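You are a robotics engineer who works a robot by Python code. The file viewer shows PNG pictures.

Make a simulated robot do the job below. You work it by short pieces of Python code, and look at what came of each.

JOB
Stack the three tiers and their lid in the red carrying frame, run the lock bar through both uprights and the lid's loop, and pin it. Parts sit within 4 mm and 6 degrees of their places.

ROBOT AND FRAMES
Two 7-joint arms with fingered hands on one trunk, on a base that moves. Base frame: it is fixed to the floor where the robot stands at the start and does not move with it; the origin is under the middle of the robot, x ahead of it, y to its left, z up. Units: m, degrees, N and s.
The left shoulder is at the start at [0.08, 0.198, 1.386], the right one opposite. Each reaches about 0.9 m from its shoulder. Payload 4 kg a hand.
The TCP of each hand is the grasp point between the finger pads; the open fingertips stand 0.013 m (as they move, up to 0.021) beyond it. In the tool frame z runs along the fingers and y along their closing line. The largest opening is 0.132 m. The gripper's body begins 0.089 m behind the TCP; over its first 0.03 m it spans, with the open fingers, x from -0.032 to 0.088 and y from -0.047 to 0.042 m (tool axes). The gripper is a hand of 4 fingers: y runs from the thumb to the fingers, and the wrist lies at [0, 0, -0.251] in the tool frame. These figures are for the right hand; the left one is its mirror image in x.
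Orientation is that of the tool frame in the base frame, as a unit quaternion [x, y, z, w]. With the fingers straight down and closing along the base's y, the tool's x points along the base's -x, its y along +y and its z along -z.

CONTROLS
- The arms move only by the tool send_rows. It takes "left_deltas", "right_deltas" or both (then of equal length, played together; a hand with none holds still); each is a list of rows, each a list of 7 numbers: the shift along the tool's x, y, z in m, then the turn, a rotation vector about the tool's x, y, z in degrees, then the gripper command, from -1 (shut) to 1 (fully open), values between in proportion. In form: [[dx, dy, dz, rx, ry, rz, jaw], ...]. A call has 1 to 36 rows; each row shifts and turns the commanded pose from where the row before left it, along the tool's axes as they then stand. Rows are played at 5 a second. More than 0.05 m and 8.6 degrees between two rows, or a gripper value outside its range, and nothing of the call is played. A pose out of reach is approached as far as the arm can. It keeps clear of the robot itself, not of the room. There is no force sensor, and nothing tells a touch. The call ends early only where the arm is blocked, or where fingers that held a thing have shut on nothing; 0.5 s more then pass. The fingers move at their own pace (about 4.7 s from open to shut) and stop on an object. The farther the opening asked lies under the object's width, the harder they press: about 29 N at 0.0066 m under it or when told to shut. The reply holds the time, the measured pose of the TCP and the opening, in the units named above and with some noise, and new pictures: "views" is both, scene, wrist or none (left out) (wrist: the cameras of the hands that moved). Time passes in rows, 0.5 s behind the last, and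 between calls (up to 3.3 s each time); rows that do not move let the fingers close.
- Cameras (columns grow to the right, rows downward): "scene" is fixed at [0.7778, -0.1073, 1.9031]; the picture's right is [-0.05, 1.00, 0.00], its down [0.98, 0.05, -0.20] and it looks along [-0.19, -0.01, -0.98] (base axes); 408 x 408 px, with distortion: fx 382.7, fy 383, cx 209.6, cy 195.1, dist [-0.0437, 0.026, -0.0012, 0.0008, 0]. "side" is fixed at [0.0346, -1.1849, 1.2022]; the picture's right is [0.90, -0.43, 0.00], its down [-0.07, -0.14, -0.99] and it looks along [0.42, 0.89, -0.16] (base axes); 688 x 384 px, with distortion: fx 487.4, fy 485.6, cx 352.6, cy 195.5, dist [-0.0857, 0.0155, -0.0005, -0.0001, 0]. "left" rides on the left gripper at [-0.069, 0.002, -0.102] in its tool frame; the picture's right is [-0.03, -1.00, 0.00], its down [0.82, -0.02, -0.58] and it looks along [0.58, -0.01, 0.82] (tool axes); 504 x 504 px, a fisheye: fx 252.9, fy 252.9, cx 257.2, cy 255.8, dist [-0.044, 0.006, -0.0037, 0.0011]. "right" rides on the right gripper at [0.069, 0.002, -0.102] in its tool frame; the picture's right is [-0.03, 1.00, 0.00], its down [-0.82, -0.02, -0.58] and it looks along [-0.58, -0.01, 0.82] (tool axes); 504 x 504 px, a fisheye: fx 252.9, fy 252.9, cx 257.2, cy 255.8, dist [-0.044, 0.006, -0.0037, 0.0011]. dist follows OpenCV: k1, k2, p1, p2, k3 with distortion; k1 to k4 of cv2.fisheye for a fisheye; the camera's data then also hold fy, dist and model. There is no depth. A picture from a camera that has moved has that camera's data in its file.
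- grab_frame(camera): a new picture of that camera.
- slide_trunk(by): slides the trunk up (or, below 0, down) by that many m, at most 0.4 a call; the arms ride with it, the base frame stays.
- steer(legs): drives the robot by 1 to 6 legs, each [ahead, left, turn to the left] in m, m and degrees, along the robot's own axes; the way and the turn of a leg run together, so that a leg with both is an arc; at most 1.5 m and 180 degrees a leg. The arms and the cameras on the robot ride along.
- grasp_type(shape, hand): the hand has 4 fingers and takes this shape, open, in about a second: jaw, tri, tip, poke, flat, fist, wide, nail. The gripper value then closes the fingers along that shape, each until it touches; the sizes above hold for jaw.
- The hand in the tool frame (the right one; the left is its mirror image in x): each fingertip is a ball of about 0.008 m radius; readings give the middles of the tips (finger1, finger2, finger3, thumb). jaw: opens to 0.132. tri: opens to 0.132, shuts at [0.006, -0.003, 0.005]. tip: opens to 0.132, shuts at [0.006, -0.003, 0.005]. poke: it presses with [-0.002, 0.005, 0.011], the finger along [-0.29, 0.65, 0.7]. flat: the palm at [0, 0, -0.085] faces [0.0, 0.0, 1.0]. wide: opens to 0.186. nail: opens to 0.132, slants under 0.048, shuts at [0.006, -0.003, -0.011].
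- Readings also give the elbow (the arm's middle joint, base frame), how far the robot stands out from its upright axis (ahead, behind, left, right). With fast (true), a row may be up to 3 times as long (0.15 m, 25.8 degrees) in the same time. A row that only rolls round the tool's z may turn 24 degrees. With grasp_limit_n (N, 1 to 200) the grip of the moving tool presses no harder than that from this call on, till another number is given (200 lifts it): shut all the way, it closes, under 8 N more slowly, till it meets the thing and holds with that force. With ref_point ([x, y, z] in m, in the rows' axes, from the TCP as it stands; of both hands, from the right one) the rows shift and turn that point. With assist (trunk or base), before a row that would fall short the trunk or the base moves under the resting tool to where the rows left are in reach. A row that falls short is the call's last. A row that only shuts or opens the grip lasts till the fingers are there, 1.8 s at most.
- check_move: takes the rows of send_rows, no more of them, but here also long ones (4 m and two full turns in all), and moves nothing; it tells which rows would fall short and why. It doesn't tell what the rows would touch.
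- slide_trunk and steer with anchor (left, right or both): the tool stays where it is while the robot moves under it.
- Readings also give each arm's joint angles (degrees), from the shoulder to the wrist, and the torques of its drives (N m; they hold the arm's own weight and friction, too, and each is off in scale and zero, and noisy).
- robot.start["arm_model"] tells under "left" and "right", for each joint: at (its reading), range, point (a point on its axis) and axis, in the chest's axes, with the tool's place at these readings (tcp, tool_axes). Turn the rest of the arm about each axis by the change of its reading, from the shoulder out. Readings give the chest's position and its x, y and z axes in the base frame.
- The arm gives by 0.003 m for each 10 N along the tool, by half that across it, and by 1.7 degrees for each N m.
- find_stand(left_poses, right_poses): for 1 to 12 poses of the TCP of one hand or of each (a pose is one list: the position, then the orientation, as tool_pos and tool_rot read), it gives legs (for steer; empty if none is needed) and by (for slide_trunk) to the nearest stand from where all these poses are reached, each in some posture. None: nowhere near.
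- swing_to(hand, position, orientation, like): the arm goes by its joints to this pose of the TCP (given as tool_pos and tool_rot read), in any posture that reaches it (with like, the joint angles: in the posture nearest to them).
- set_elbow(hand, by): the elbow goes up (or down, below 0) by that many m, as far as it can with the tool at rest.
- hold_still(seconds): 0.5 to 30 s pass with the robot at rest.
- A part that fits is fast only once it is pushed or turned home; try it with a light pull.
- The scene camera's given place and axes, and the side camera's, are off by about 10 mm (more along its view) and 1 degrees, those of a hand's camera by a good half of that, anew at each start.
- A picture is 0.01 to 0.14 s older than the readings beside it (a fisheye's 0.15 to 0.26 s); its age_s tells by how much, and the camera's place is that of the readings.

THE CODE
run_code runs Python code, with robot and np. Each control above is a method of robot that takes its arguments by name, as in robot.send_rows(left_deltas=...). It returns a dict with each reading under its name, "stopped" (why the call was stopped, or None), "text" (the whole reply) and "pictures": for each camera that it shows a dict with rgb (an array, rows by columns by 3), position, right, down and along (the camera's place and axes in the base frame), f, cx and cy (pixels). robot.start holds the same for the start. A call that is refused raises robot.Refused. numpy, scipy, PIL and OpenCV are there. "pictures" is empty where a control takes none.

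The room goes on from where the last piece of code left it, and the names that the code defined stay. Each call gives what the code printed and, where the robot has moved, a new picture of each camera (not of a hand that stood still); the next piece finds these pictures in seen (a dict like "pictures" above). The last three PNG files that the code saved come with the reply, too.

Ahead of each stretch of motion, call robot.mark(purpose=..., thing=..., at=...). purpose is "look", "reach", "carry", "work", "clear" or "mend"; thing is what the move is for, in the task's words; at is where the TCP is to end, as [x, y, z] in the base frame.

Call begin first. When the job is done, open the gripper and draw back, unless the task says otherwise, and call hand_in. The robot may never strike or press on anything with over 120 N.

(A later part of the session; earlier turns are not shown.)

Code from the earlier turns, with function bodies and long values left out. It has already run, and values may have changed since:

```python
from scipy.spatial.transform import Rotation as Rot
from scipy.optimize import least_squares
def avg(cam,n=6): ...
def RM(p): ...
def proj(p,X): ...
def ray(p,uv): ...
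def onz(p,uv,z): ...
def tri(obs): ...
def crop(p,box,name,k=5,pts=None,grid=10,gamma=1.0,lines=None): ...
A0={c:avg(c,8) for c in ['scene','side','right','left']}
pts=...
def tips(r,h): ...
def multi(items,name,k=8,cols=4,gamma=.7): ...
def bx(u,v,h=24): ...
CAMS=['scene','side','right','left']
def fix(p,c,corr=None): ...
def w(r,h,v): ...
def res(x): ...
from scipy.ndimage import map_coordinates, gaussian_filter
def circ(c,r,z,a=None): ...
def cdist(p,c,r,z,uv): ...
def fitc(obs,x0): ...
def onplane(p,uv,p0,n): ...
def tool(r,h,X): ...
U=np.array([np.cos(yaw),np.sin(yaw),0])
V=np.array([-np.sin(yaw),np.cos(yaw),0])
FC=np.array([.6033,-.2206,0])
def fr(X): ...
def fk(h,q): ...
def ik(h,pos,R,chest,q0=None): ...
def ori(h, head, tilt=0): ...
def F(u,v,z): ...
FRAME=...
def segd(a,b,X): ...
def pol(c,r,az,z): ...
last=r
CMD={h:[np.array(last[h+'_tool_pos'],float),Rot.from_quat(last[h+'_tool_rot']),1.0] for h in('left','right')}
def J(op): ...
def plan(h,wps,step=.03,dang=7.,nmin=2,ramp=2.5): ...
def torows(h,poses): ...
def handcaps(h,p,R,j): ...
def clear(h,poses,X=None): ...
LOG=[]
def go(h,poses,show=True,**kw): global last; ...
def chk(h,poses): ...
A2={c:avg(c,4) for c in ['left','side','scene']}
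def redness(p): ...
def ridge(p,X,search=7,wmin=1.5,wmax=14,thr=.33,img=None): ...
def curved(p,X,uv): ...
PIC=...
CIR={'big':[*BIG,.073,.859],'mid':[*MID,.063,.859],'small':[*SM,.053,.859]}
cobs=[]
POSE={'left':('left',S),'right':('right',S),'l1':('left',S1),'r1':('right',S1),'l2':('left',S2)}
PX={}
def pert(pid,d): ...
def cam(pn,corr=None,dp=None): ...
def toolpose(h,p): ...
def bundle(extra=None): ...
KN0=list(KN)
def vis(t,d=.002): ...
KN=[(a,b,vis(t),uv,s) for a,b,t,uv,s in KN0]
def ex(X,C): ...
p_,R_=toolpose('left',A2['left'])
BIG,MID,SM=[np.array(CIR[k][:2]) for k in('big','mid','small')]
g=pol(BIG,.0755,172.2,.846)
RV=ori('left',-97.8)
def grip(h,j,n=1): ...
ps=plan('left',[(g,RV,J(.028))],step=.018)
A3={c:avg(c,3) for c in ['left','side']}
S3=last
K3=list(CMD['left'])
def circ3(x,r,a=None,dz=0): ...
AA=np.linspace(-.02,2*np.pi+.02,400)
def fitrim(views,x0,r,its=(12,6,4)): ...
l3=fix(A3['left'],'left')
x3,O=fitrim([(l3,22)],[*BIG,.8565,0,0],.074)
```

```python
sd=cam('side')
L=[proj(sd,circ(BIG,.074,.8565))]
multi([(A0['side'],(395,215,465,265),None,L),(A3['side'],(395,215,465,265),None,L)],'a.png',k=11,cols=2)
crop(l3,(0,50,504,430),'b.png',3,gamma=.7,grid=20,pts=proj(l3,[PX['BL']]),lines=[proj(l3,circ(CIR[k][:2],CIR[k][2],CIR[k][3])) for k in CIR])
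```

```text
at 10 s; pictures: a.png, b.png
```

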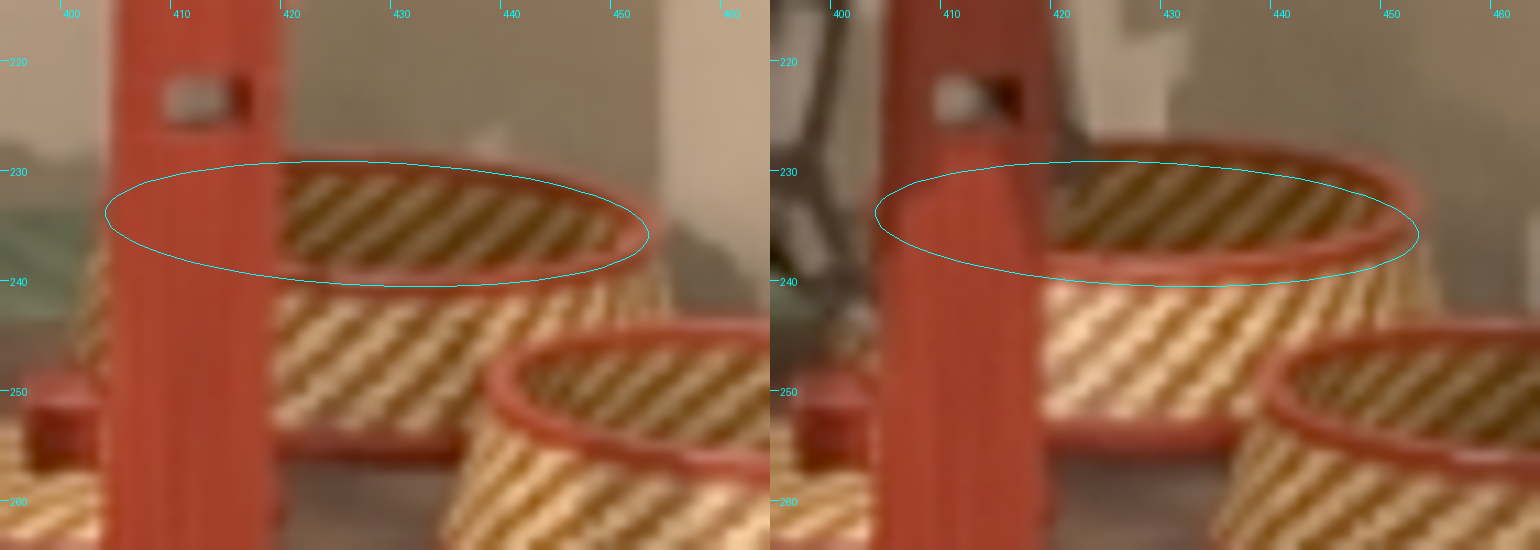

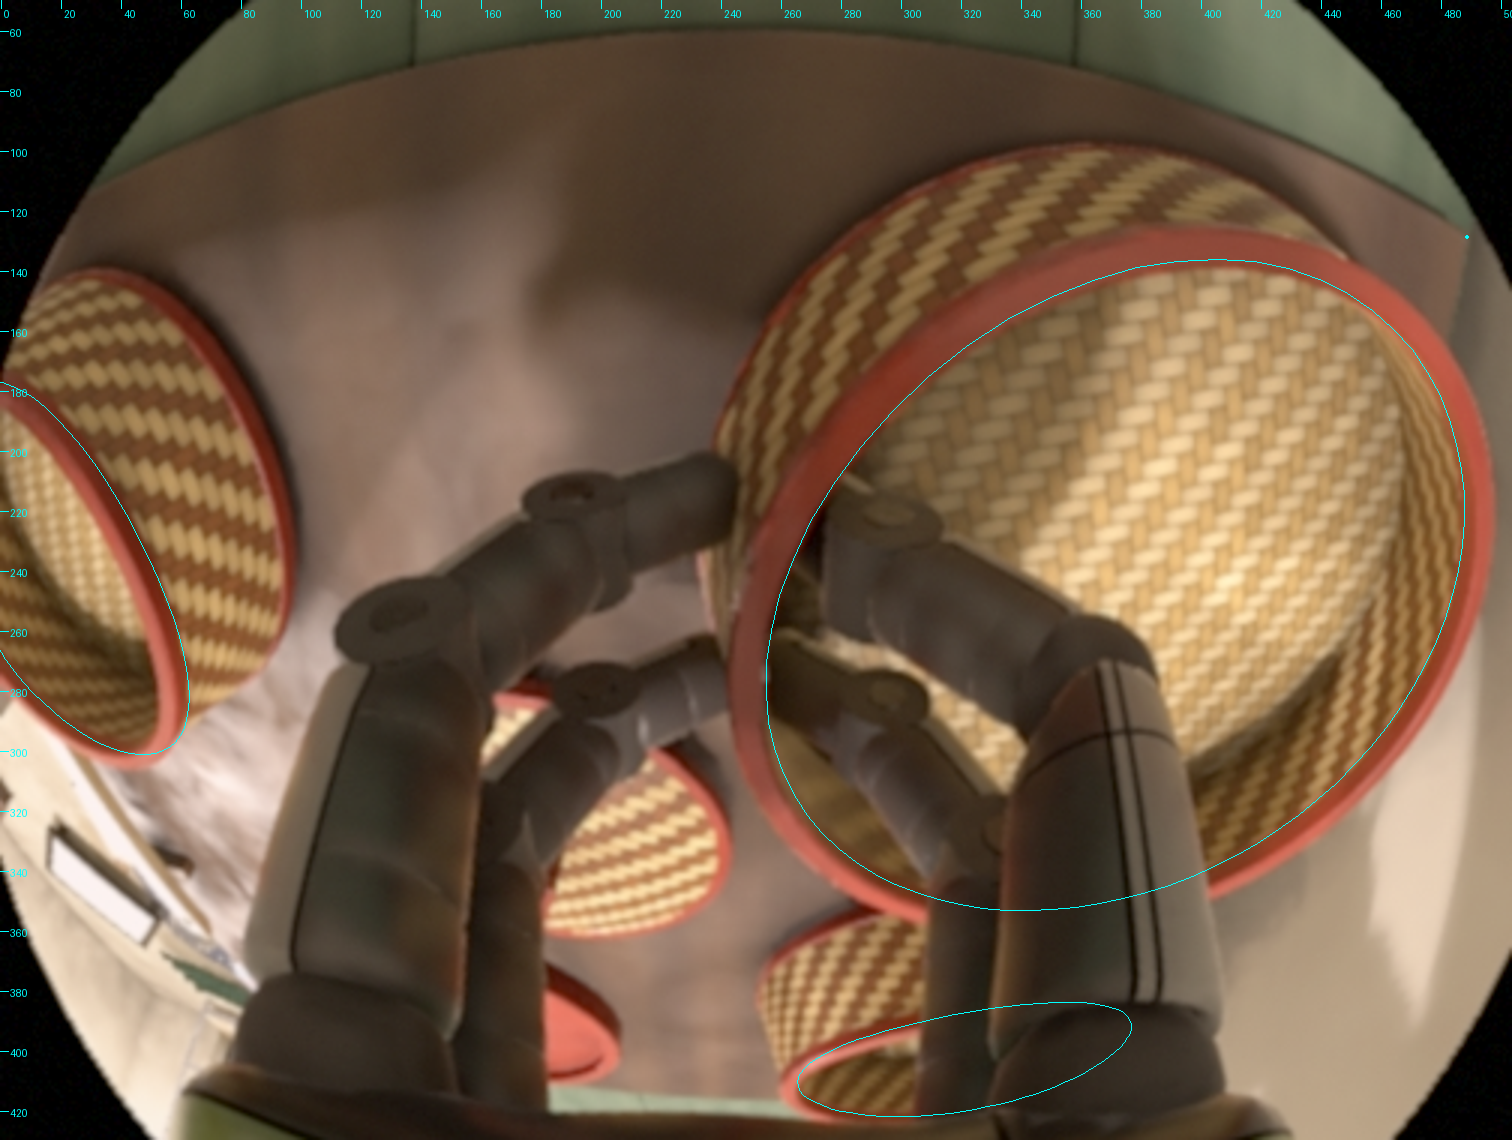

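```python
PIC['l3']=('left',A3['left']); POSE['l3']=('left',S3); pts['BL']['l3']=(489.0,127.7)
for cn in('small','mid'):
    c=CIR[cn]; uv=ridge(l3,circ(c[:2],c[2],c[3]+.002),search=6,wmax=14); cobs.append(('l3',cn,uv)); print(len(uv))
KN=[(a,b,t,uv,1.5 if a==b else s*1.3) for a,b,t,uv,s in KN]
bundle(ex)
x3,O=fitrim([(cam('l3'),22)],[*BIG,.8565,0,0],CIR['big'][2])
x3,O=fitrim([(cam('l3'),22),(fix(A3['side'],'side'),4.5)],x3,CIR['big'][2])
```

```text
37
30
right right [-0.018   0.0745  0.0069] [ 0.3976 -1.6212]
right right [-0.018  -0.0745  0.0069] [-1.3639 -0.7998]
right right [ 0.018  -0.0745  0.0069] [-1.0292  0.4166]
left left [0.018  0.0745 0.0069] [-0.4152 -2.2688]
left left [-0.018  -0.0745  0.0069] [-0.0914  1.1542]
l2 l2 [0.018  0.0265 0.0063] [-0.327  -1.7668]
l2 l2 [ 0.018  -0.0265  0.0063] [ 1.5389 -0.6611]
scene big 0.05 0.1; scene mid 0.04 0.13; scene small 0.18 0.2; side mid -0.23 0.2; side small -0.26 0.27; l1 small 0.07 0.33; l2 big -0.0 0.45; l2 mid 0.09 0.33; l2 small -0.1 0.43; right mid -0.21 0.25; l3 small -0.01 0.43; l3 mid -0.11 0.65; 
cost 87.09849525452087
scene [-0.0004 -0.0021 -0.0024  0.0067  0.0073 -0.0041]
side [-0.0011  0.0065 -0.0037  0.008   0.0029 -0.0069]
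right [-0.0065 -0.0033  0.004  -0.0053 -0.002  -0.0098]
left [ 0.0058 -0.0056 -0.0031 -0.0188 -0.0022 -0.0083]
left [-0.0001  0.      0.0004 -0.0002  0.0002 -0.0002]
right [ 0.0005  0.0003 -0.0007 -0.0002 -0.0005  0.    ]
l1 [-0.001   0.0014  0.001   0.0009  0.0006 -0.0004]
r1 [ 0.0003 -0.0001 -0.0005  0.0004 -0.0002  0.0005]
l2 [-0.0009 -0.0004  0.0014  0.0008  0.0021 -0.0006]
l3 [ 0.0013 -0.0009 -0.0016 -0.0007 -0.0014  0.0022]
FR [ 0.4298 -0.3223  0.8076]
FL [0.4921 0.1528 0.8075]
BR [ 0.9053 -0.3847  0.8076]
hole [ 0.48   -0.1513  0.8273]
pin [ 0.4638 -0.2567  0.8444]
BL [0.9677 0.0906 0.8077]
big [0.8567 0.005  0.074  0.8574]
mid [ 0.8358 -0.1898  0.0636  0.8573]
small [0.6148 0.052  0.0533 0.8573]
rim [0.8559 0.0061 0.8606] frame [0.2195 0.2589 0.8606] tilt about U,V [-0.34 -1.01] rms 0.7 [87]
rim [0.856  0.0062 0.8607] frame [0.2196 0.259  0.8607] tilt about U,V [-0.51 -0.93] rms 0.64 [87, 38]
at 10 s; pictures: none, as the robot has not moved
```

```python
def ridge2(p,X,search=7,wmin=1.5,wmax=14,thr=.33):
    a_=p['rgb'].astype(float); im=redness(p); lin=(a_[...,0]-2*a_[...,1]+a_[...,2]); q=proj(p,X); out=[]; s=np.arange(-search-wmax-4,search+wmax+4,.125)
    for i in range(1,len(q)-1):
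        t=q[i+1]-q[i-1]; t/=np.linalg.norm(t); n=np.array([-t[1],t[0]]); L=q[i]+s[:,None]*n
        if q[i].min()<6 or q[i,0]>im.shape[1]-7 or q[i,1]>im.shape[0]-7: continue
        v=map_coordinates(im,[L[:,1],L[:,0]],order=1,mode='nearest'); k=np.where(abs(s)<=search,v,-1).argmax()
        if v[k]<thr: continue
        hm=v[k]*.5; a=k;b=k
        while a>0 and v[a]>hm:a-=1
        while b<len(s)-1 and v[b]>hm:b+=1
        if a==0 or b==len(s)-1 or not wmin<=s[b]-s[a]<=wmax: continue
        out.append([*(q[i]+n*(s[a]+s[b])/2),s[b]-s[a]])
    return np.array(out).reshape(-1,3)
SH=[.0025,.002,.002]  # half width of top, half depth of the outer and inner bands
def band(p,x,r,uv,sh=None):
    hw,ho,hi=SH if sh is None else sh
    D=np.array([curved(p,circ3(x,r+a,AA,b),uv[:,:2]) for a,b in[(hw,0),(-hw,0),(hw+.44*ho,-2*ho),(-hw+.44*hi,-2*hi)]])
    return (D.max(0)+D.min(0))/2, D.max(0)-D.min(0)
import matplotlib
```

```text
Traceback (most recent call last):
  File "code23", line 20, in <module>
    import matplotlib
ModuleNotFoundError: No module named 'matplotlib'
at 10 s; pictures: none, as the robot has not moved
```

```python
for pn,x0_ in(('l3',x3),('l2',[*CIR['big'][:2],.8574,0,0])):
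    p=cam(pn); uv=ridge2(p,circ3(np.array(x0_),.074,np.linspace(0,2*np.pi,121)),search=4,wmax=24)
    def f(y):
        c,wd=band(p,y[:5],.0735,uv,y[5:8]); return np.r_[c,(wd+y[8]-uv[:,2])*.5]
    s=least_squares(f,[*x0_,.0025,.002,.002,.3],x_scale=[.001]*3+[.01]*2+[.001]*3+[1],loss='soft_l1',f_scale=.4)
    print(pn,s.x,np.degrees([s.x[3:5]@U[:2],s.x[3:5]@V[:2]]),s.fun[:len(uv)].std(),s.fun[len(uv):].std()); print(s.fun.round(1))
```

```text
l3 [ 0.8558  0.0063  0.8621 -0.0051 -0.0155  0.0011  0.0018  0.0012  5.9877] [-0.1705 -0.9179] 0.6497248191865209 0.5742845225163438
[-0.3  0.1  0.3  0.2 -0.1  0.1  0.   0.1 -0.1 -0.1 -0.2  0.1 -0.1 -0.2 -0.2 -0.   0.2  0.1  0.4  0.4  0.5  0.3  0.4  0.3  0.3  0.1 -0.4 -0.4 -0.8
 -1.  -0.8 -0.8 -0.9 -0.4 -0.2 -0.6  0.1  0.3  0.3  0.4  1.2  1.1  0.6  0.9  0.9  0.4 -0.   0.6 -0.3 -0.7 -0.2 -1.1 -1.5 -1.6 -0.4 -0.9  0.1 -1.2
 -0.4  0.5  0.6  0.6  0.5  0.4  0.3  0.3  0.1 -0.1 -0.1 -0.3 -0.2 -0.1 -0.1  3.7  1.  -0.4 -0.2 -0.4  1.9  0.2  0.  -0.1  0.2  0.1 -0.2 -0.4  0.2
  0.1 -0.2 -0.5  0.   0.1 -0.3 -0.3  0.   0.1 -0.2 -0.2  0.1  0.2 -0.2  0.1  0.  -0.3 -0.4 -0.3 -0.1 -0.3 -0.5 -0.4 -0.3 -0.1 -0.  -0.1 -0.1  0.
  0.1 -0.  -0.1 -0.2 -0.3 -0.4 -0.5 -0.3 -0.2  0.1  0.1  0.4  0.8  0.8  0.7  0.8  0.7  0.2  0.2  0.3  0.  -0.1 -0.2 -0.1 -0.2 -0.6  0.1  0.4 -0.6
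 -0.2 -0.2 -0.7 -0.6 -0.9 -1.1  0.3  0.7  0.2  0.3  0.   0.1 -1.5 -0.1 -0.  -0.3 -0.3 -0.2  0.6  0.6  0.6  0.5  0.5  0.5  0.6  0.6  0.5 -0.1 -3.7
 -0.9  0.2 -0.3  0.7  1.4  0.2 -0.1 -0.2 -0.1 -0.  -0.3 -0.4  0.1  0.1 -0.  -0.2  0.3  0.3  0.2 -0.   0.2  0.3 -0.   0.   0.2  0.3]
l2 [ 0.8564  0.0057  0.8592  0.0019  0.0071  0.0024 -0.0005  0.0015  2.0406] [0.0537 0.416 ] 0.42265509965537135 0.37852324556377914
[-0.1  0.   0.2  0.1  0.  -0.  -0.2  0.  -0.   0.  -0.2  0.1  0.3  0.3  0.3  0.1  0.3  0.2  0.2  0.3  0.5  0.4  0.2 -0.2 -0.3  0.  -0.3 -0.5 -0.5
 -0.  -0.5 -0.6 -0.4 -0.2 -0.5 -0.3  0.3 -0.1 -0.1  0.2  0.   0.1  0.1  0.5  0.8  0.3  0.1  0.8  0.1 -0.1  0.7  0.6  0.2  0.5 -0.2 -0.8 -0.6 -0.7
 -0.3 -0.5  0.3 -0.   0.2 -0.1 -0.2 -0.2 -0.1 -0.1 -0.2 -0.1 -0.1  0.3  1.8  0.5  0.5  1.8 -0.  -0.2 -0.3 -0.  -0.  -0.3 -0.5 -0.1  0.1  0.  -0.4
 -0.1 -0.  -0.  -0.1  0.2  0.  -0.  -0.  -0.   0.2  0.1  0.   0.2  0.3  0.3  0.2  0.3  0.2  0.2  0.1 -0.1 -0.  -0.2 -0.3  0.2  0.7  0.5  0.3  0.2
  0.5  0.7  0.1  0.2  0.3 -0.1 -0.3  0.   0.2 -0.5 -0.3  0.1 -0.2 -0.2 -0.1 -0.  -0.1 -0.1  0.2 -0.1 -0.3  0.4  0.7  0.3  0.5  0.7  0.3 -0.  -0.
 -0.5 -0.3 -0.1 -0.8 -1.  -0.6 -0.4 -0.5 -0.5 -0.6 -0.4 -0.5 -0.2 -0.1 -0.1  0.2  1.4 -0.1 -0.4  0.9 -0.1 -0.4 -0.5 -0.2  0.1 -0.3 -0.4  0.1  0.3
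 -0.  -0.   0.2  0.4]
at 10 s; pictures: none, as the robot has not moved
```

```python
def lean(R,au=0,av=0): return Rot.from_rotvec(np.radians(au*U+av*V))*R
off=-.074
ps=plan('left',[(CMD['left'][0]+[-.004,0,.04],None,None),(F(.15+off,.255,.92),None,None),(F(0+off,.23,.922),None,None),(F(-.09+off,.185,.92),None,None),(F(-.13+off,.1,.915),None,None),(F(-.112+off,.03,.91),None,None),(F(-.075+off,0,.906),None,None)],step=.028,ramp=3.5)
print(clear('left',ps).min(), min(np.linalg.norm((FRAME-(q[0]-off*U))[:,:2],axis=1).min() for q in ps)-.086); chk('left',ps)
robot.mark(purpose='carry',thing='the largest tier',at=list(map(float,F(off,0,.856))))
go('left',ps)
A4={c:avg(c,4) for c in CAMS}; S4=last; K4=list(CMD['left'])
x4,O=fitrim([(fix(A4['left'],'left'),22)],np.r_[x3[:3]+K4[0]-K3[0],x3[3:]],.074)
crop(A4['side'],(310,215,450,315),'a.png',10,gamma=.8,lines=[proj(cam('side'),circ3(x4,.074))])
```

```text
0.08053169120738814 -0.010973338072389177
24 every row is in reach
left fingertips at the last pose, as now bent (base frame): [[0.45, -0.181, 0.901], [0.445, -0.217, 0.901], [0.46, -0.219, 0.901], [0.464, -0.183, 0.901]]
left t 16.0 pos [0.4543, -0.1999, 0.904] err mm [-1.4  0.5 -2. ] deg [0.09 0.08 0.26] open 0.0027 
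 q [-45.3, -16.9, 39.0, 88.4, 123.5, 143.4, 3.0] tq [-0.38, 7.69, 11.13, 6.92, 0.06, -0.18, -0.07] chest [0.1717, -0.0342, 1.3854] 
 tips [[-0.0175, 0.0069, 0.0041], [0.0181, 0.008, 0.0043], [0.0182, -0.0068, 0.0036], [-0.0184, -0.0071, 0.0044]]
rim [ 0.5279 -0.207   0.9205] frame [-0.0766  0.0033  0.9205] tilt about U,V [ 0.29 -1.34] rms 1.26 [80]
at 16 s; pictures: scene, left, side, a.png
```

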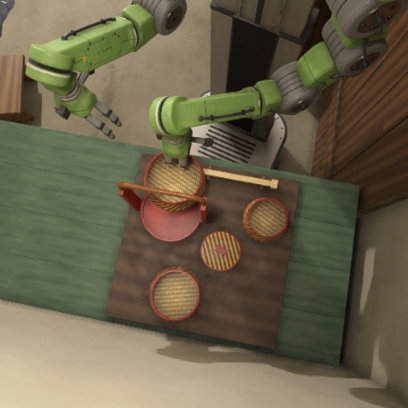

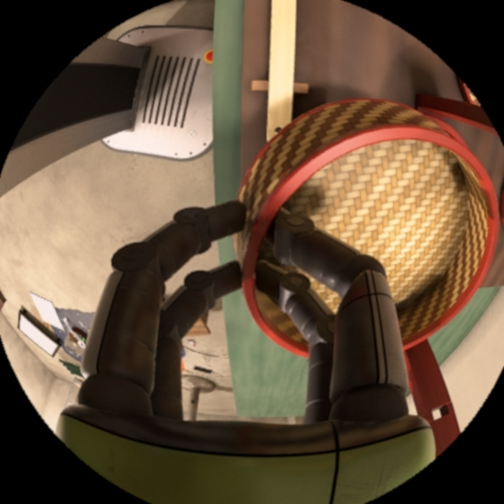

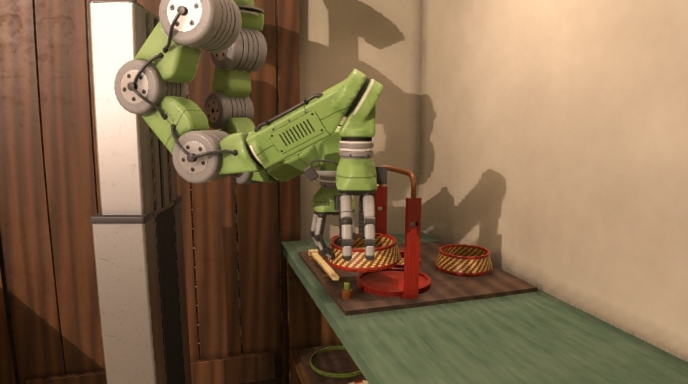

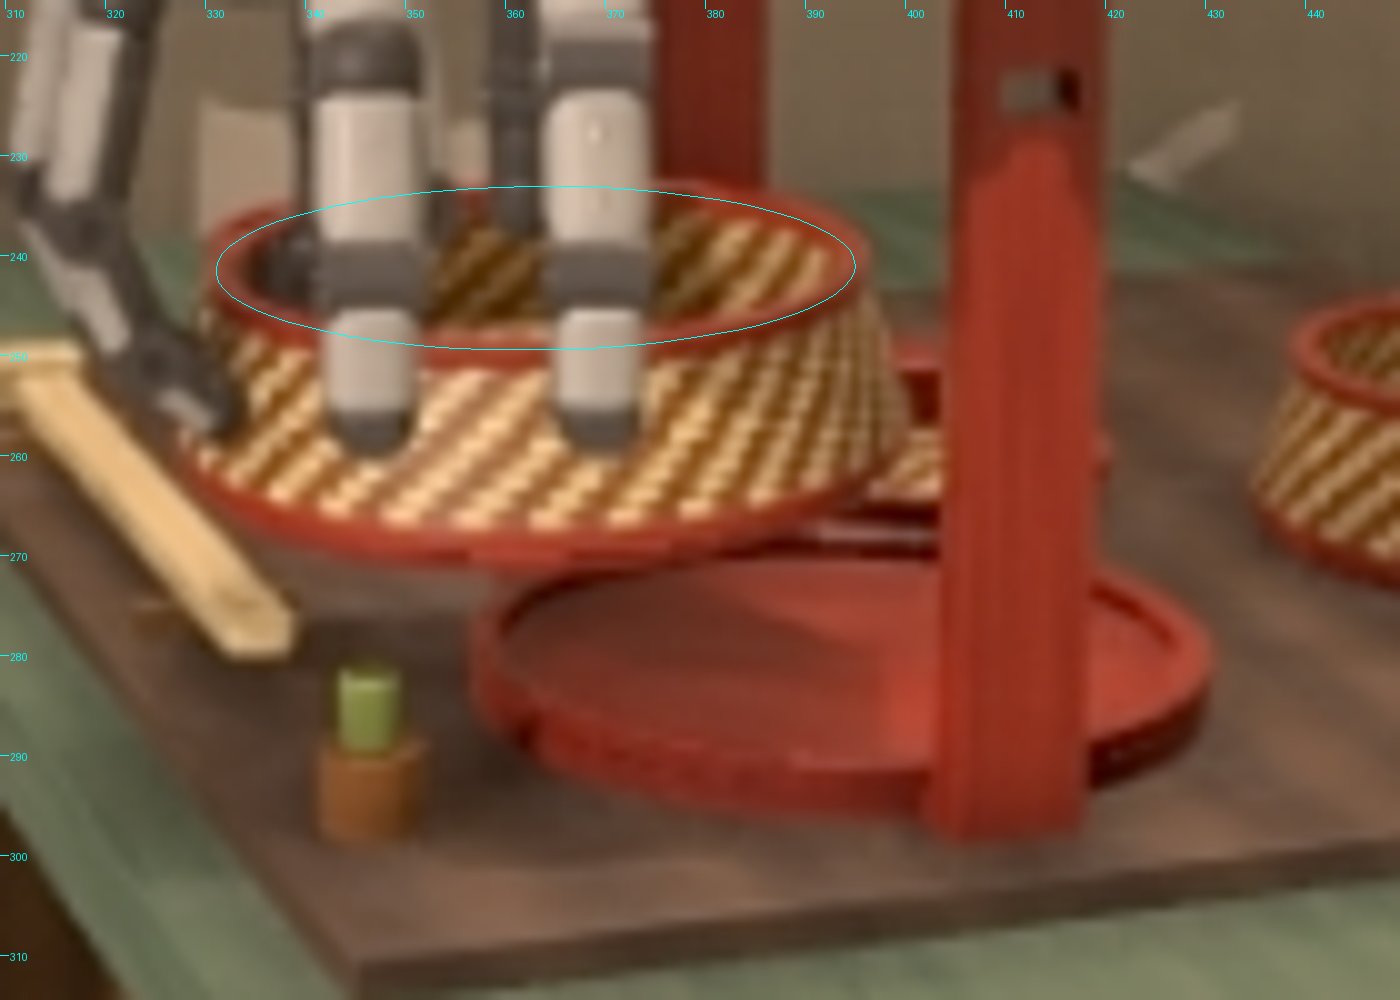

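```python
sc,sd,ri,l1=[cam(k) for k in('scene','side','right','l1')]
o=fitc([(sc,[(140.2,210),(171,180.3),(171,241.5),(190,234.8),(150,233.5)]),(sd,[(356.3,278.5),(430.8,280),(393,267),(393,291.5)]),(ri,[(251.3,317),(358,307.5),(297,349.6),(311,278.6)])],[.62,-.21,.087,.826]); print(o)
o=fitc([(sc,[(141.4,210),(171,181.4),(171,240.3)]),(sd,[(357.8,278.5),(429.3,280),(393,267.8)]),(ri,[(297,348.4),(311,280.5),(356.1,308),(253,317)]),(l1,[(247,27),(339,104.4),(401.7,54)])],[.603,-.22,.084,.824]); print(o)
def fitsc(p,uv,z): 
    Q=onz(p,uv,z); s=least_squares(lambda c:np.linalg.norm(Q[:,:2]-c[:2],axis=1)-c[2],[.6,-.22,.08]); return s.x,s.fun.std()
def edge(p,X,search=3,sign=1,img=None,thr=.03):
    im=gaussian_filter(redness(p) if img is None else img,.5); q=proj(p,X); out=[]; s=np.arange(-search,search+.01,.1)
    for i in range(1,len(q)-1):
        t=q[i+1]-q[i-1]; t/=np.linalg.norm(t); n=np.array([-t[1],t[0]]); L=q[i]+s[:,None]*n
        if L.min()<2 or L[:,0].max()>im.shape[1]-3 or L[:,1].max()>im.shape[0]-3: continue
        g_=sign*np.gradient(map_coordinates(im,[L[:,1],L[:,0]],order=3),s); k=g_.argmax()
        if 0<k<len(s)-1 and g_[k]>thr: out.append(L[k])
    return np.array(out).reshape(-1,2)
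print('R upright',fr(onplane(sd,[(405.3,198),(420.9,197.6),(409.4,221.6),(417.5,221.4),(409.4,226.2),(417.4,225.8),(403,298.8),(417.6,297.8)],FC-.104*V,V)))
print('L upright',fr(onplane(sd,[(373.4,185.8),(386.7,185.7),(377.2,206),(384,206),(377.2,210),(384,210)],FC+.092*V,V)))
print('tops',fr(onz(sc,[(200.3,209.3),(204.8,210.2),(207,197.2),(117.5,194.3),(122.3,195)],1.034)))
V4={c:fix(A4[c],c) for c in CAMS}
xa,O=fitrim([(V4['side'],5),(V4['scene'],4.5)],x4,.074)
xb,Ob=fitrim([(V4['side'],5),(V4['scene'],4.5),(V4['right'],9)],x4,.074,its=(4,3))
multi([(V4['scene'],(115,135,225,245),O[1][1],[proj(sc,circ3(xa,.074)),proj(sc,circ3(xa,.0855,dz=-.041))]),(V4['side'],(320,205,430,315),O[0][1],[proj(sd,circ3(xa,.074)),proj(sd,circ3(xa,.0855,dz=-.041))])],'a.png',k=7,cols=2)
crop(V4['right'],(350,120,504,330),'b.png',6,lines=[proj(V4['right'],circ3(xa,.074)),proj(V4['right'],circ3(xa,.0855,dz=-.041))])
```

```text
(array([ 0.6041, -0.2194,  0.0887,  0.8229]), array([-0.3,  0.1, -0.1,  0.1, -0.4,  0.1,  0.2,  0.3,  0.6,  0. , -0.2,  0.4, -0.1]))
(array([ 0.6044, -0.2198,  0.0848,  0.8224]), array([-0.2,  0.5, -0. ,  0.3,  0.2,  0.2,  0.4,  0. ,  0.4,  0.6, -0.4, -0.2, -0.6]))
R upright [[-0.0203 -0.104   1.0356]
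 [ 0.016  -0.104   1.0349]
 [-0.0094 -0.104   0.9839]
 [ 0.0097 -0.104   0.9833]
 [-0.0091 -0.104   0.9739]
 [ 0.0097 -0.104   0.9736]
 [-0.0194 -0.104   0.8112]
 [ 0.0157 -0.104   0.8096]]
L upright [[-0.0203  0.092   1.0362]
 [ 0.0152  0.092   1.0353]
 [-0.0094  0.092   0.9846]
 [ 0.0089  0.092   0.9837]
 [-0.0092  0.092   0.9743]
 [ 0.0091  0.092   0.9734]]
tops [[ 0.0152  0.0937  1.034 ]
 [ 0.0153  0.1043  1.034 ]
 [-0.0157  0.1035  1.034 ]
 [ 0.017  -0.1025  1.034 ]
 [ 0.0165 -0.0911  1.034 ]]
rim [ 0.5275 -0.2092  0.9206] frame [-0.0766  0.001   0.9206] tilt about U,V [ 0.08 -1.87] rms 0.46 [67, 67]
rim [ 0.5278 -0.2095  0.9207] frame [-0.0763  0.0008  0.9207] tilt about U,V [ 0.55 -1.87] rms 0.5 [68, 67, 42]
at 16 s; pictures: a.png, b.png
```

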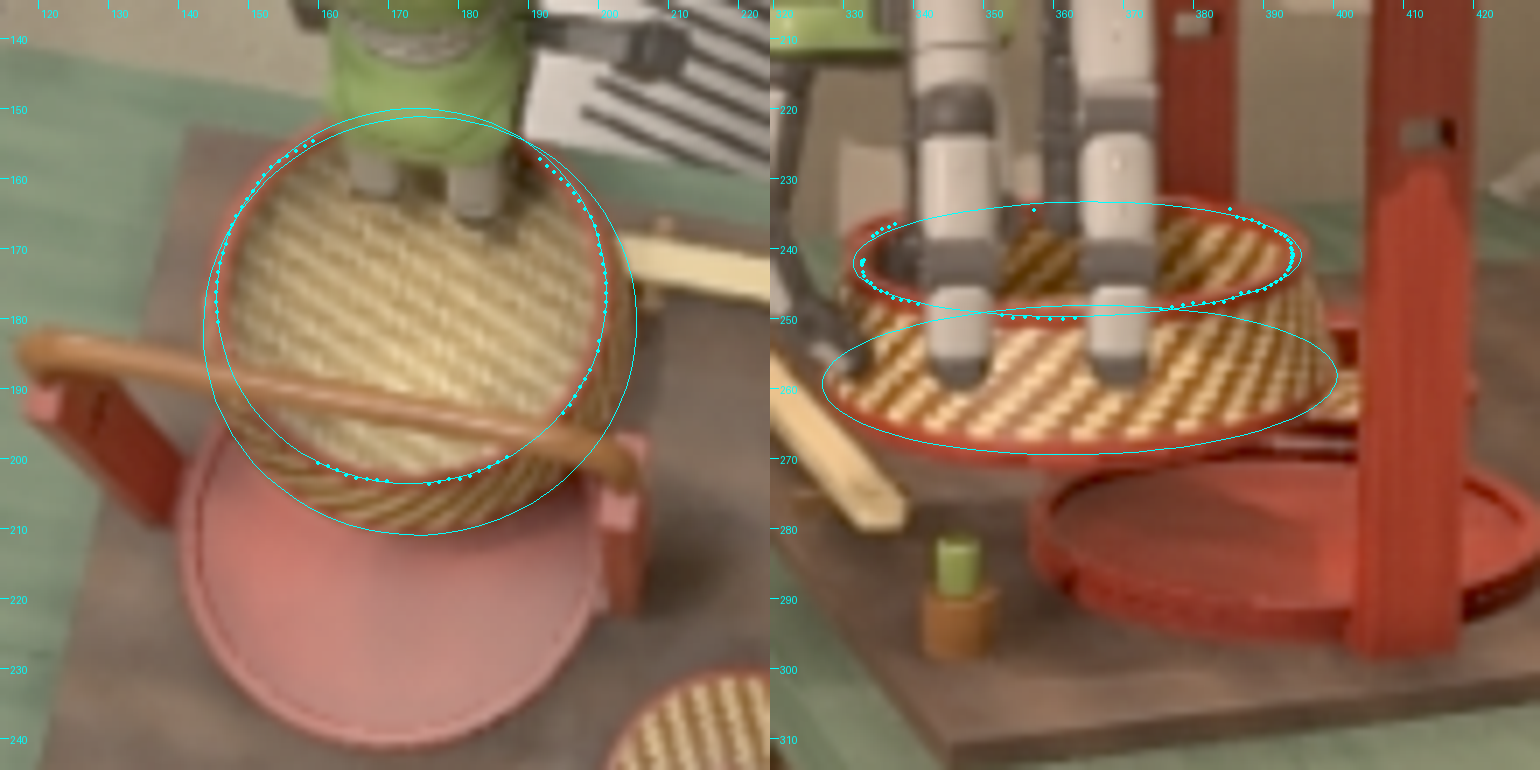

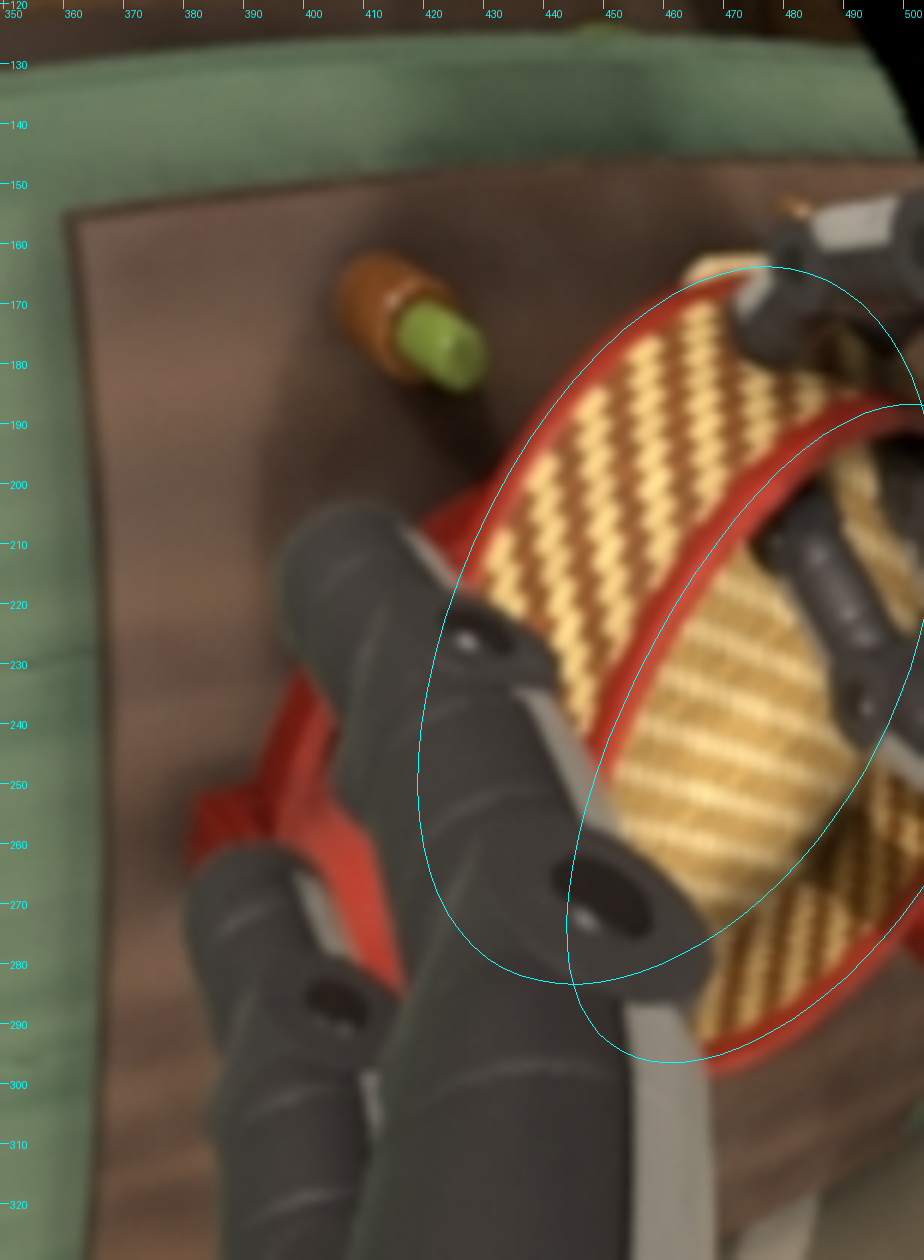

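```python
FC=np.array([.6040,-.2198,0])
def handfor(h,x,c,dyaw=0):
    dR=Rot.from_euler('z',dyaw,degrees=True)*Rot.from_rotvec([x[3],x[4],0]).inv(); return np.array(c)+dR.apply(CMD[h][0]-x[:3]),dR*CMD[h][1],None
xm=xa.copy(); xm[:3]=.75*xa[:3]+.25*x4[:3]
ps=plan('left',[handfor('left',xm,F(-.035,0,.912)),handfor('left',xm,F(-.005,0,.892)),handfor('left',xm,F(0,0,.878))],step=.016)
c=clear('left',ps); print(c.round(3)); assert c.min()>.008
go('left',ps)
A5={c:avg(c,4) for c in CAMS}; V5={c:fix(A5[c],c) for c in CAMS}
xa,O=fitrim([(V5['side'],5),(V5['scene'],4.5)],[*F(0,0,.878),0,0],.074)
x5,O5=fitrim([(V5['left'],22)],xa,.074)
def ov(p,x,r): return [proj(p,circ3(x,r)),proj(p,circ3(x,r+.0115,dz=-.043))]
multi([(V5['scene'],(125,160,215,250),O[1][1]),(V5['side'],(348,225,438,315),O[0][1])],'a.png',k=9,cols=2)
```

```text
[0.102 0.092 0.077 0.061 0.047 0.036 0.028 0.024]
left t 18.1 pos [0.5312, -0.2102, 0.8642] err mm [-0.4  1.3 -1.6] deg [ 0.02 -0.33  0.1 ] open 0.0027 
 q [-34.9, -4.8, 30.1, 78.0, 133.2, 131.3, 1.4] tq [0.01, 10.64, 11.62, 6.69, 0.1, -0.17, -0.04] chest [0.172, -0.0342, 1.3854] 
 tips [[-0.0175, 0.0069, 0.0041], [0.0181, 0.008, 0.0043], [0.0182, -0.0068, 0.0036], [-0.0184, -0.0071, 0.0044]]
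rim [ 0.6037 -0.2205  0.8793] frame [-0.0002 -0.0008  0.8793] tilt about U,V [-0.28 -1.19] rms 0.25 [60, 10]
rim [ 0.6052 -0.2185  0.8785] frame [0.001  0.0015 0.8785] tilt about U,V [ 0.21 -0.29] rms 0.59 [85]
at 18 s; pictures: scene, left, side, a.png
```

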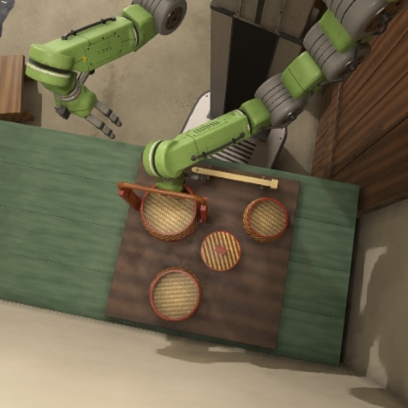

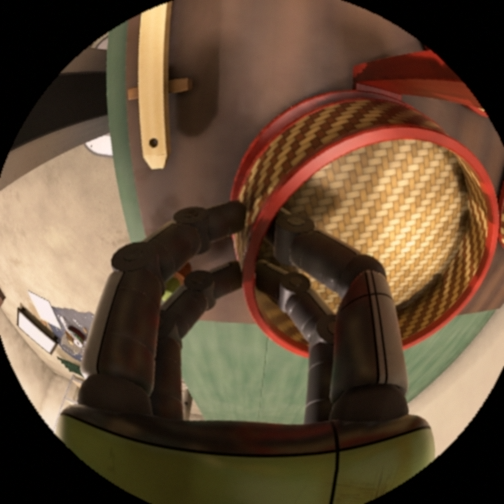

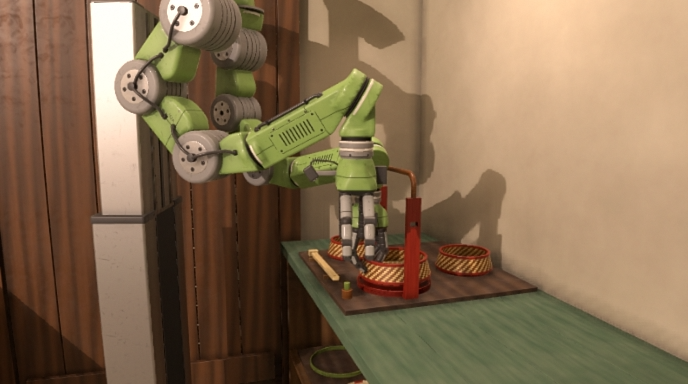

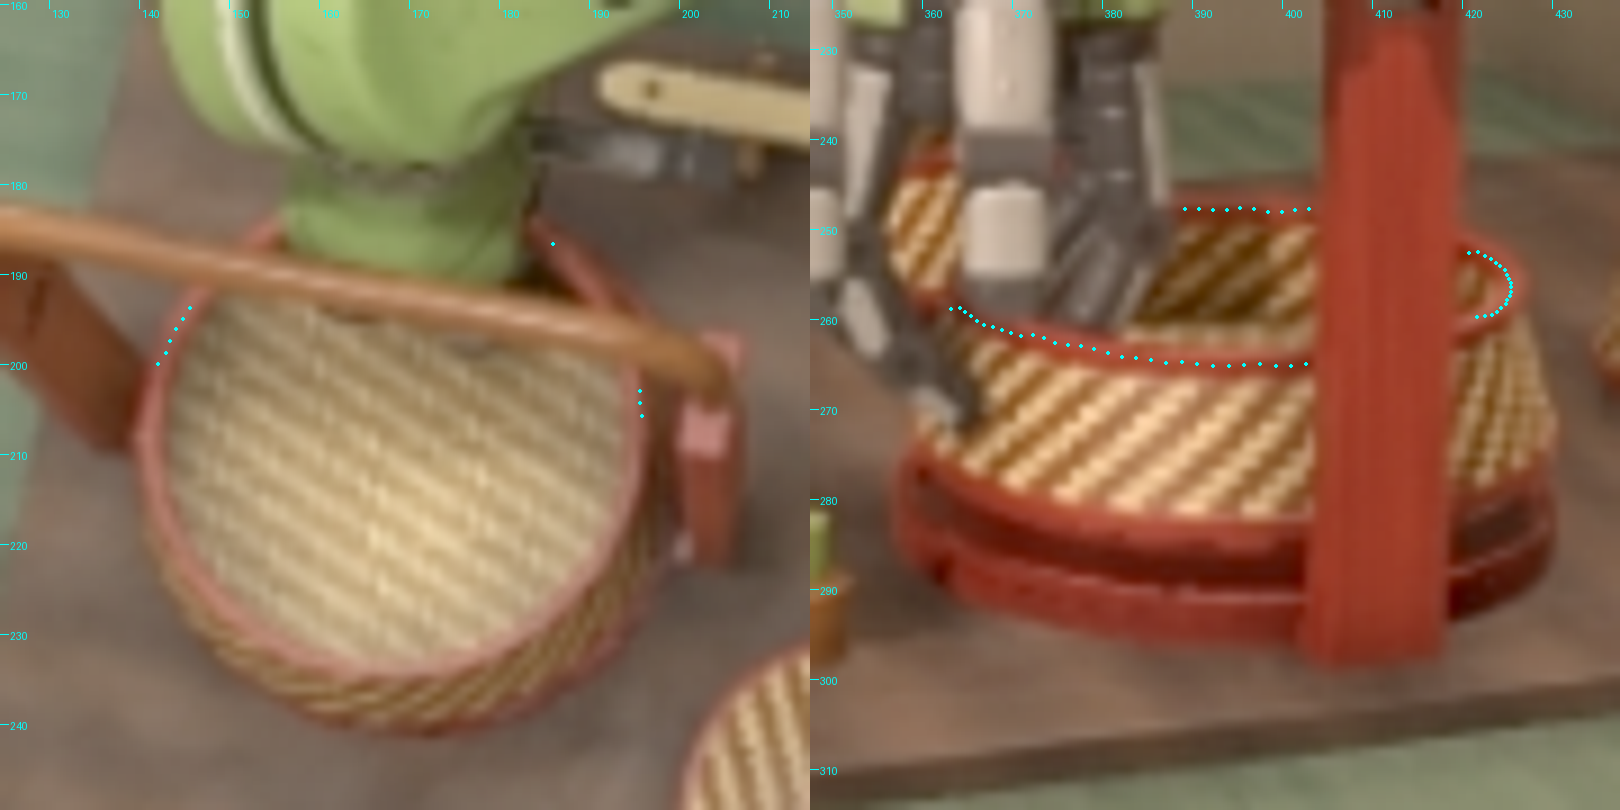

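```python
xm=np.r_[F(.0006,0,.879),np.radians(-.8)*V[:2]]
ps=plan('left',[handfor('left',xm,F(0,0,.8672))],step=.005,ramp=1.5)
go('left',ps)
A6={c:avg(c,3) for c in ['left','side','scene']}; V6={c:fix(A6[c],c) for c in A6}
xa,O=fitrim([(V6['side'],5),(V6['scene'],4.5)],[*F(0,0,.867),0,0],.074)
x6,O5=fitrim([(V6['left'],22)],xa,.074)
multi([(V6['scene'],(125,160,215,250)),(V6['side'],(348,225,438,315))],'a.png',k=9,cols=2)
```

```text
left t 19.0 pos [0.5308, -0.2113, 0.8552] err mm [-0.   0.1  0.2] deg [ 0.04 -0.4   0.26] open 0.0027 
 q [-34.5, -3.9, 28.6, 77.0, 135.0, 129.5, 2.4] tq [-0.51, 9.87, 11.41, 6.91, 0.14, -0.13, -0.08] chest [0.1719, -0.0341, 1.3854] 
 tips [[-0.0175, 0.0069, 0.0041], [0.0181, 0.008, 0.0043], [0.0182, -0.0068, 0.0036], [-0.0184, -0.0071, 0.0044]]
rim [ 0.6045 -0.2203  0.8693] frame [ 0.0005 -0.0004  0.8693] tilt about U,V [-0.1  -0.37] rms 0.29 [55, 4]
rim [ 0.6045 -0.2194  0.8702] frame [0.0004 0.0004 0.8702] tilt about U,V [ 0.06 -0.39] rms 0.56 [84]
at 19 s; pictures: scene, left, side, a.png
```

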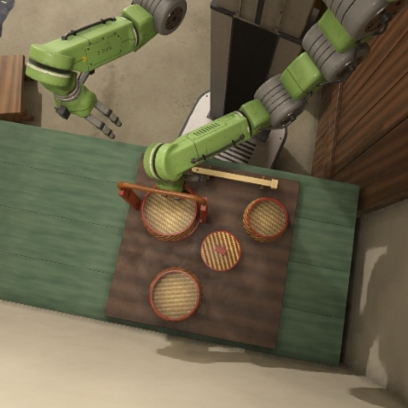

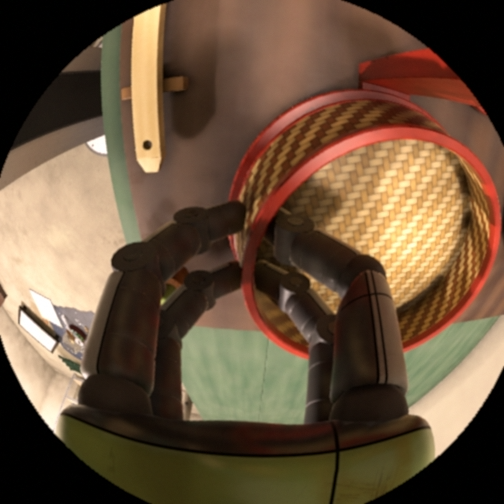

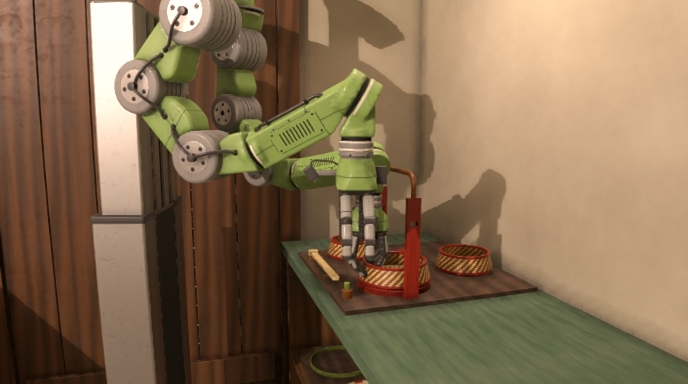

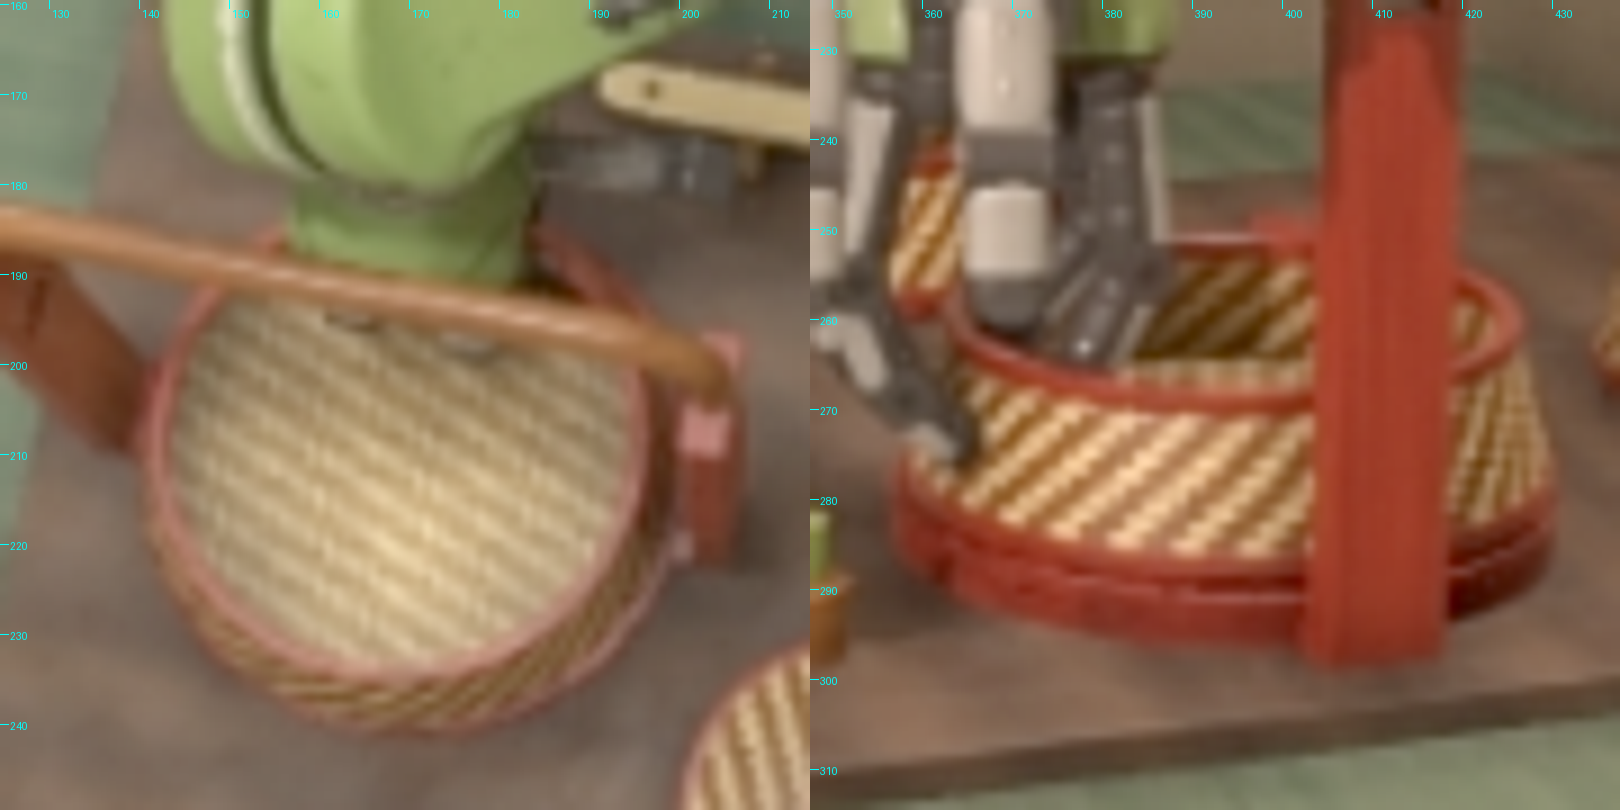

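```python
A6['side']=avg('side',12); A6['right']=avg('right',4); V6={c:fix(A6[c],c) for c in A6}
multi([(A0['side'],(352,270,436,302)),(A5['side'],(352,270,436,302)),(A6['side'],(352,270,436,302))],'a.png',k=16,cols=1,gamma=.6)
crop(V6['left'],(215,45,470,250),'b.png',5,gamma=.7,grid=20,lines=[proj(V6['left'],circ(FC,.0878,.8225))])
crop(V6['right'],(370,180,504,330),'c.png',7,gamma=.6)
for u in(370,385,398,423):
    print(u); 
    for A in(A0,A5,A6): print(A['side']['rgb'][278:299,u,0])
```

```text
370
[167 164 164 164 162 162 163 163 167 157 126 111 105 103 100 102 104  99  97  99  96]
[230 172 136 125 102  70  62  62  71 102 111 108 102 100  97  98 100  94  93  94  93]
[130 118 131 186 224 159 128 118 107 122 124 120 110 107 102  99  98  93  92  93  92]
385
[163 165 165 165 168 169 171 169 168 168 169 167 153 122 106 102 100  99  95  89  84]
[228 228 187 178 168 150 138 110  79  62  60  73 118 113 102 100 100  99  92  83  78]
[173 158 189 226 226 233 177 164 153 139 131 117 135 119 106 101 102 100  93  84  78]
398
[164 162 164 169 170 170 173 176 177 173 171 165 154 131  96  85  84  83  83  86  87]
[132 178 188 203 163 118 116 108  80  58  53  54  78 118  95  85  83  82  82  82  83]
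[186 153 117 117 124 183 188 185 169 121 102  80  86 120  95  86  84  82  83  83  83]
423
[151 152 156 161 163 165 165 161 153 111  63  54  44  38  49  81  90  90  92  96 100]
[123  87  76  76  49  40  40  44  60  69  52  50  41  37  46  76  84  83  86  90  94]
[137 133 124 124 122  85  69  53  56  69  53  51  42  37  46  79  86  85  87  91  95]
at 19 s; pictures: a.png, b.png, c.png
```

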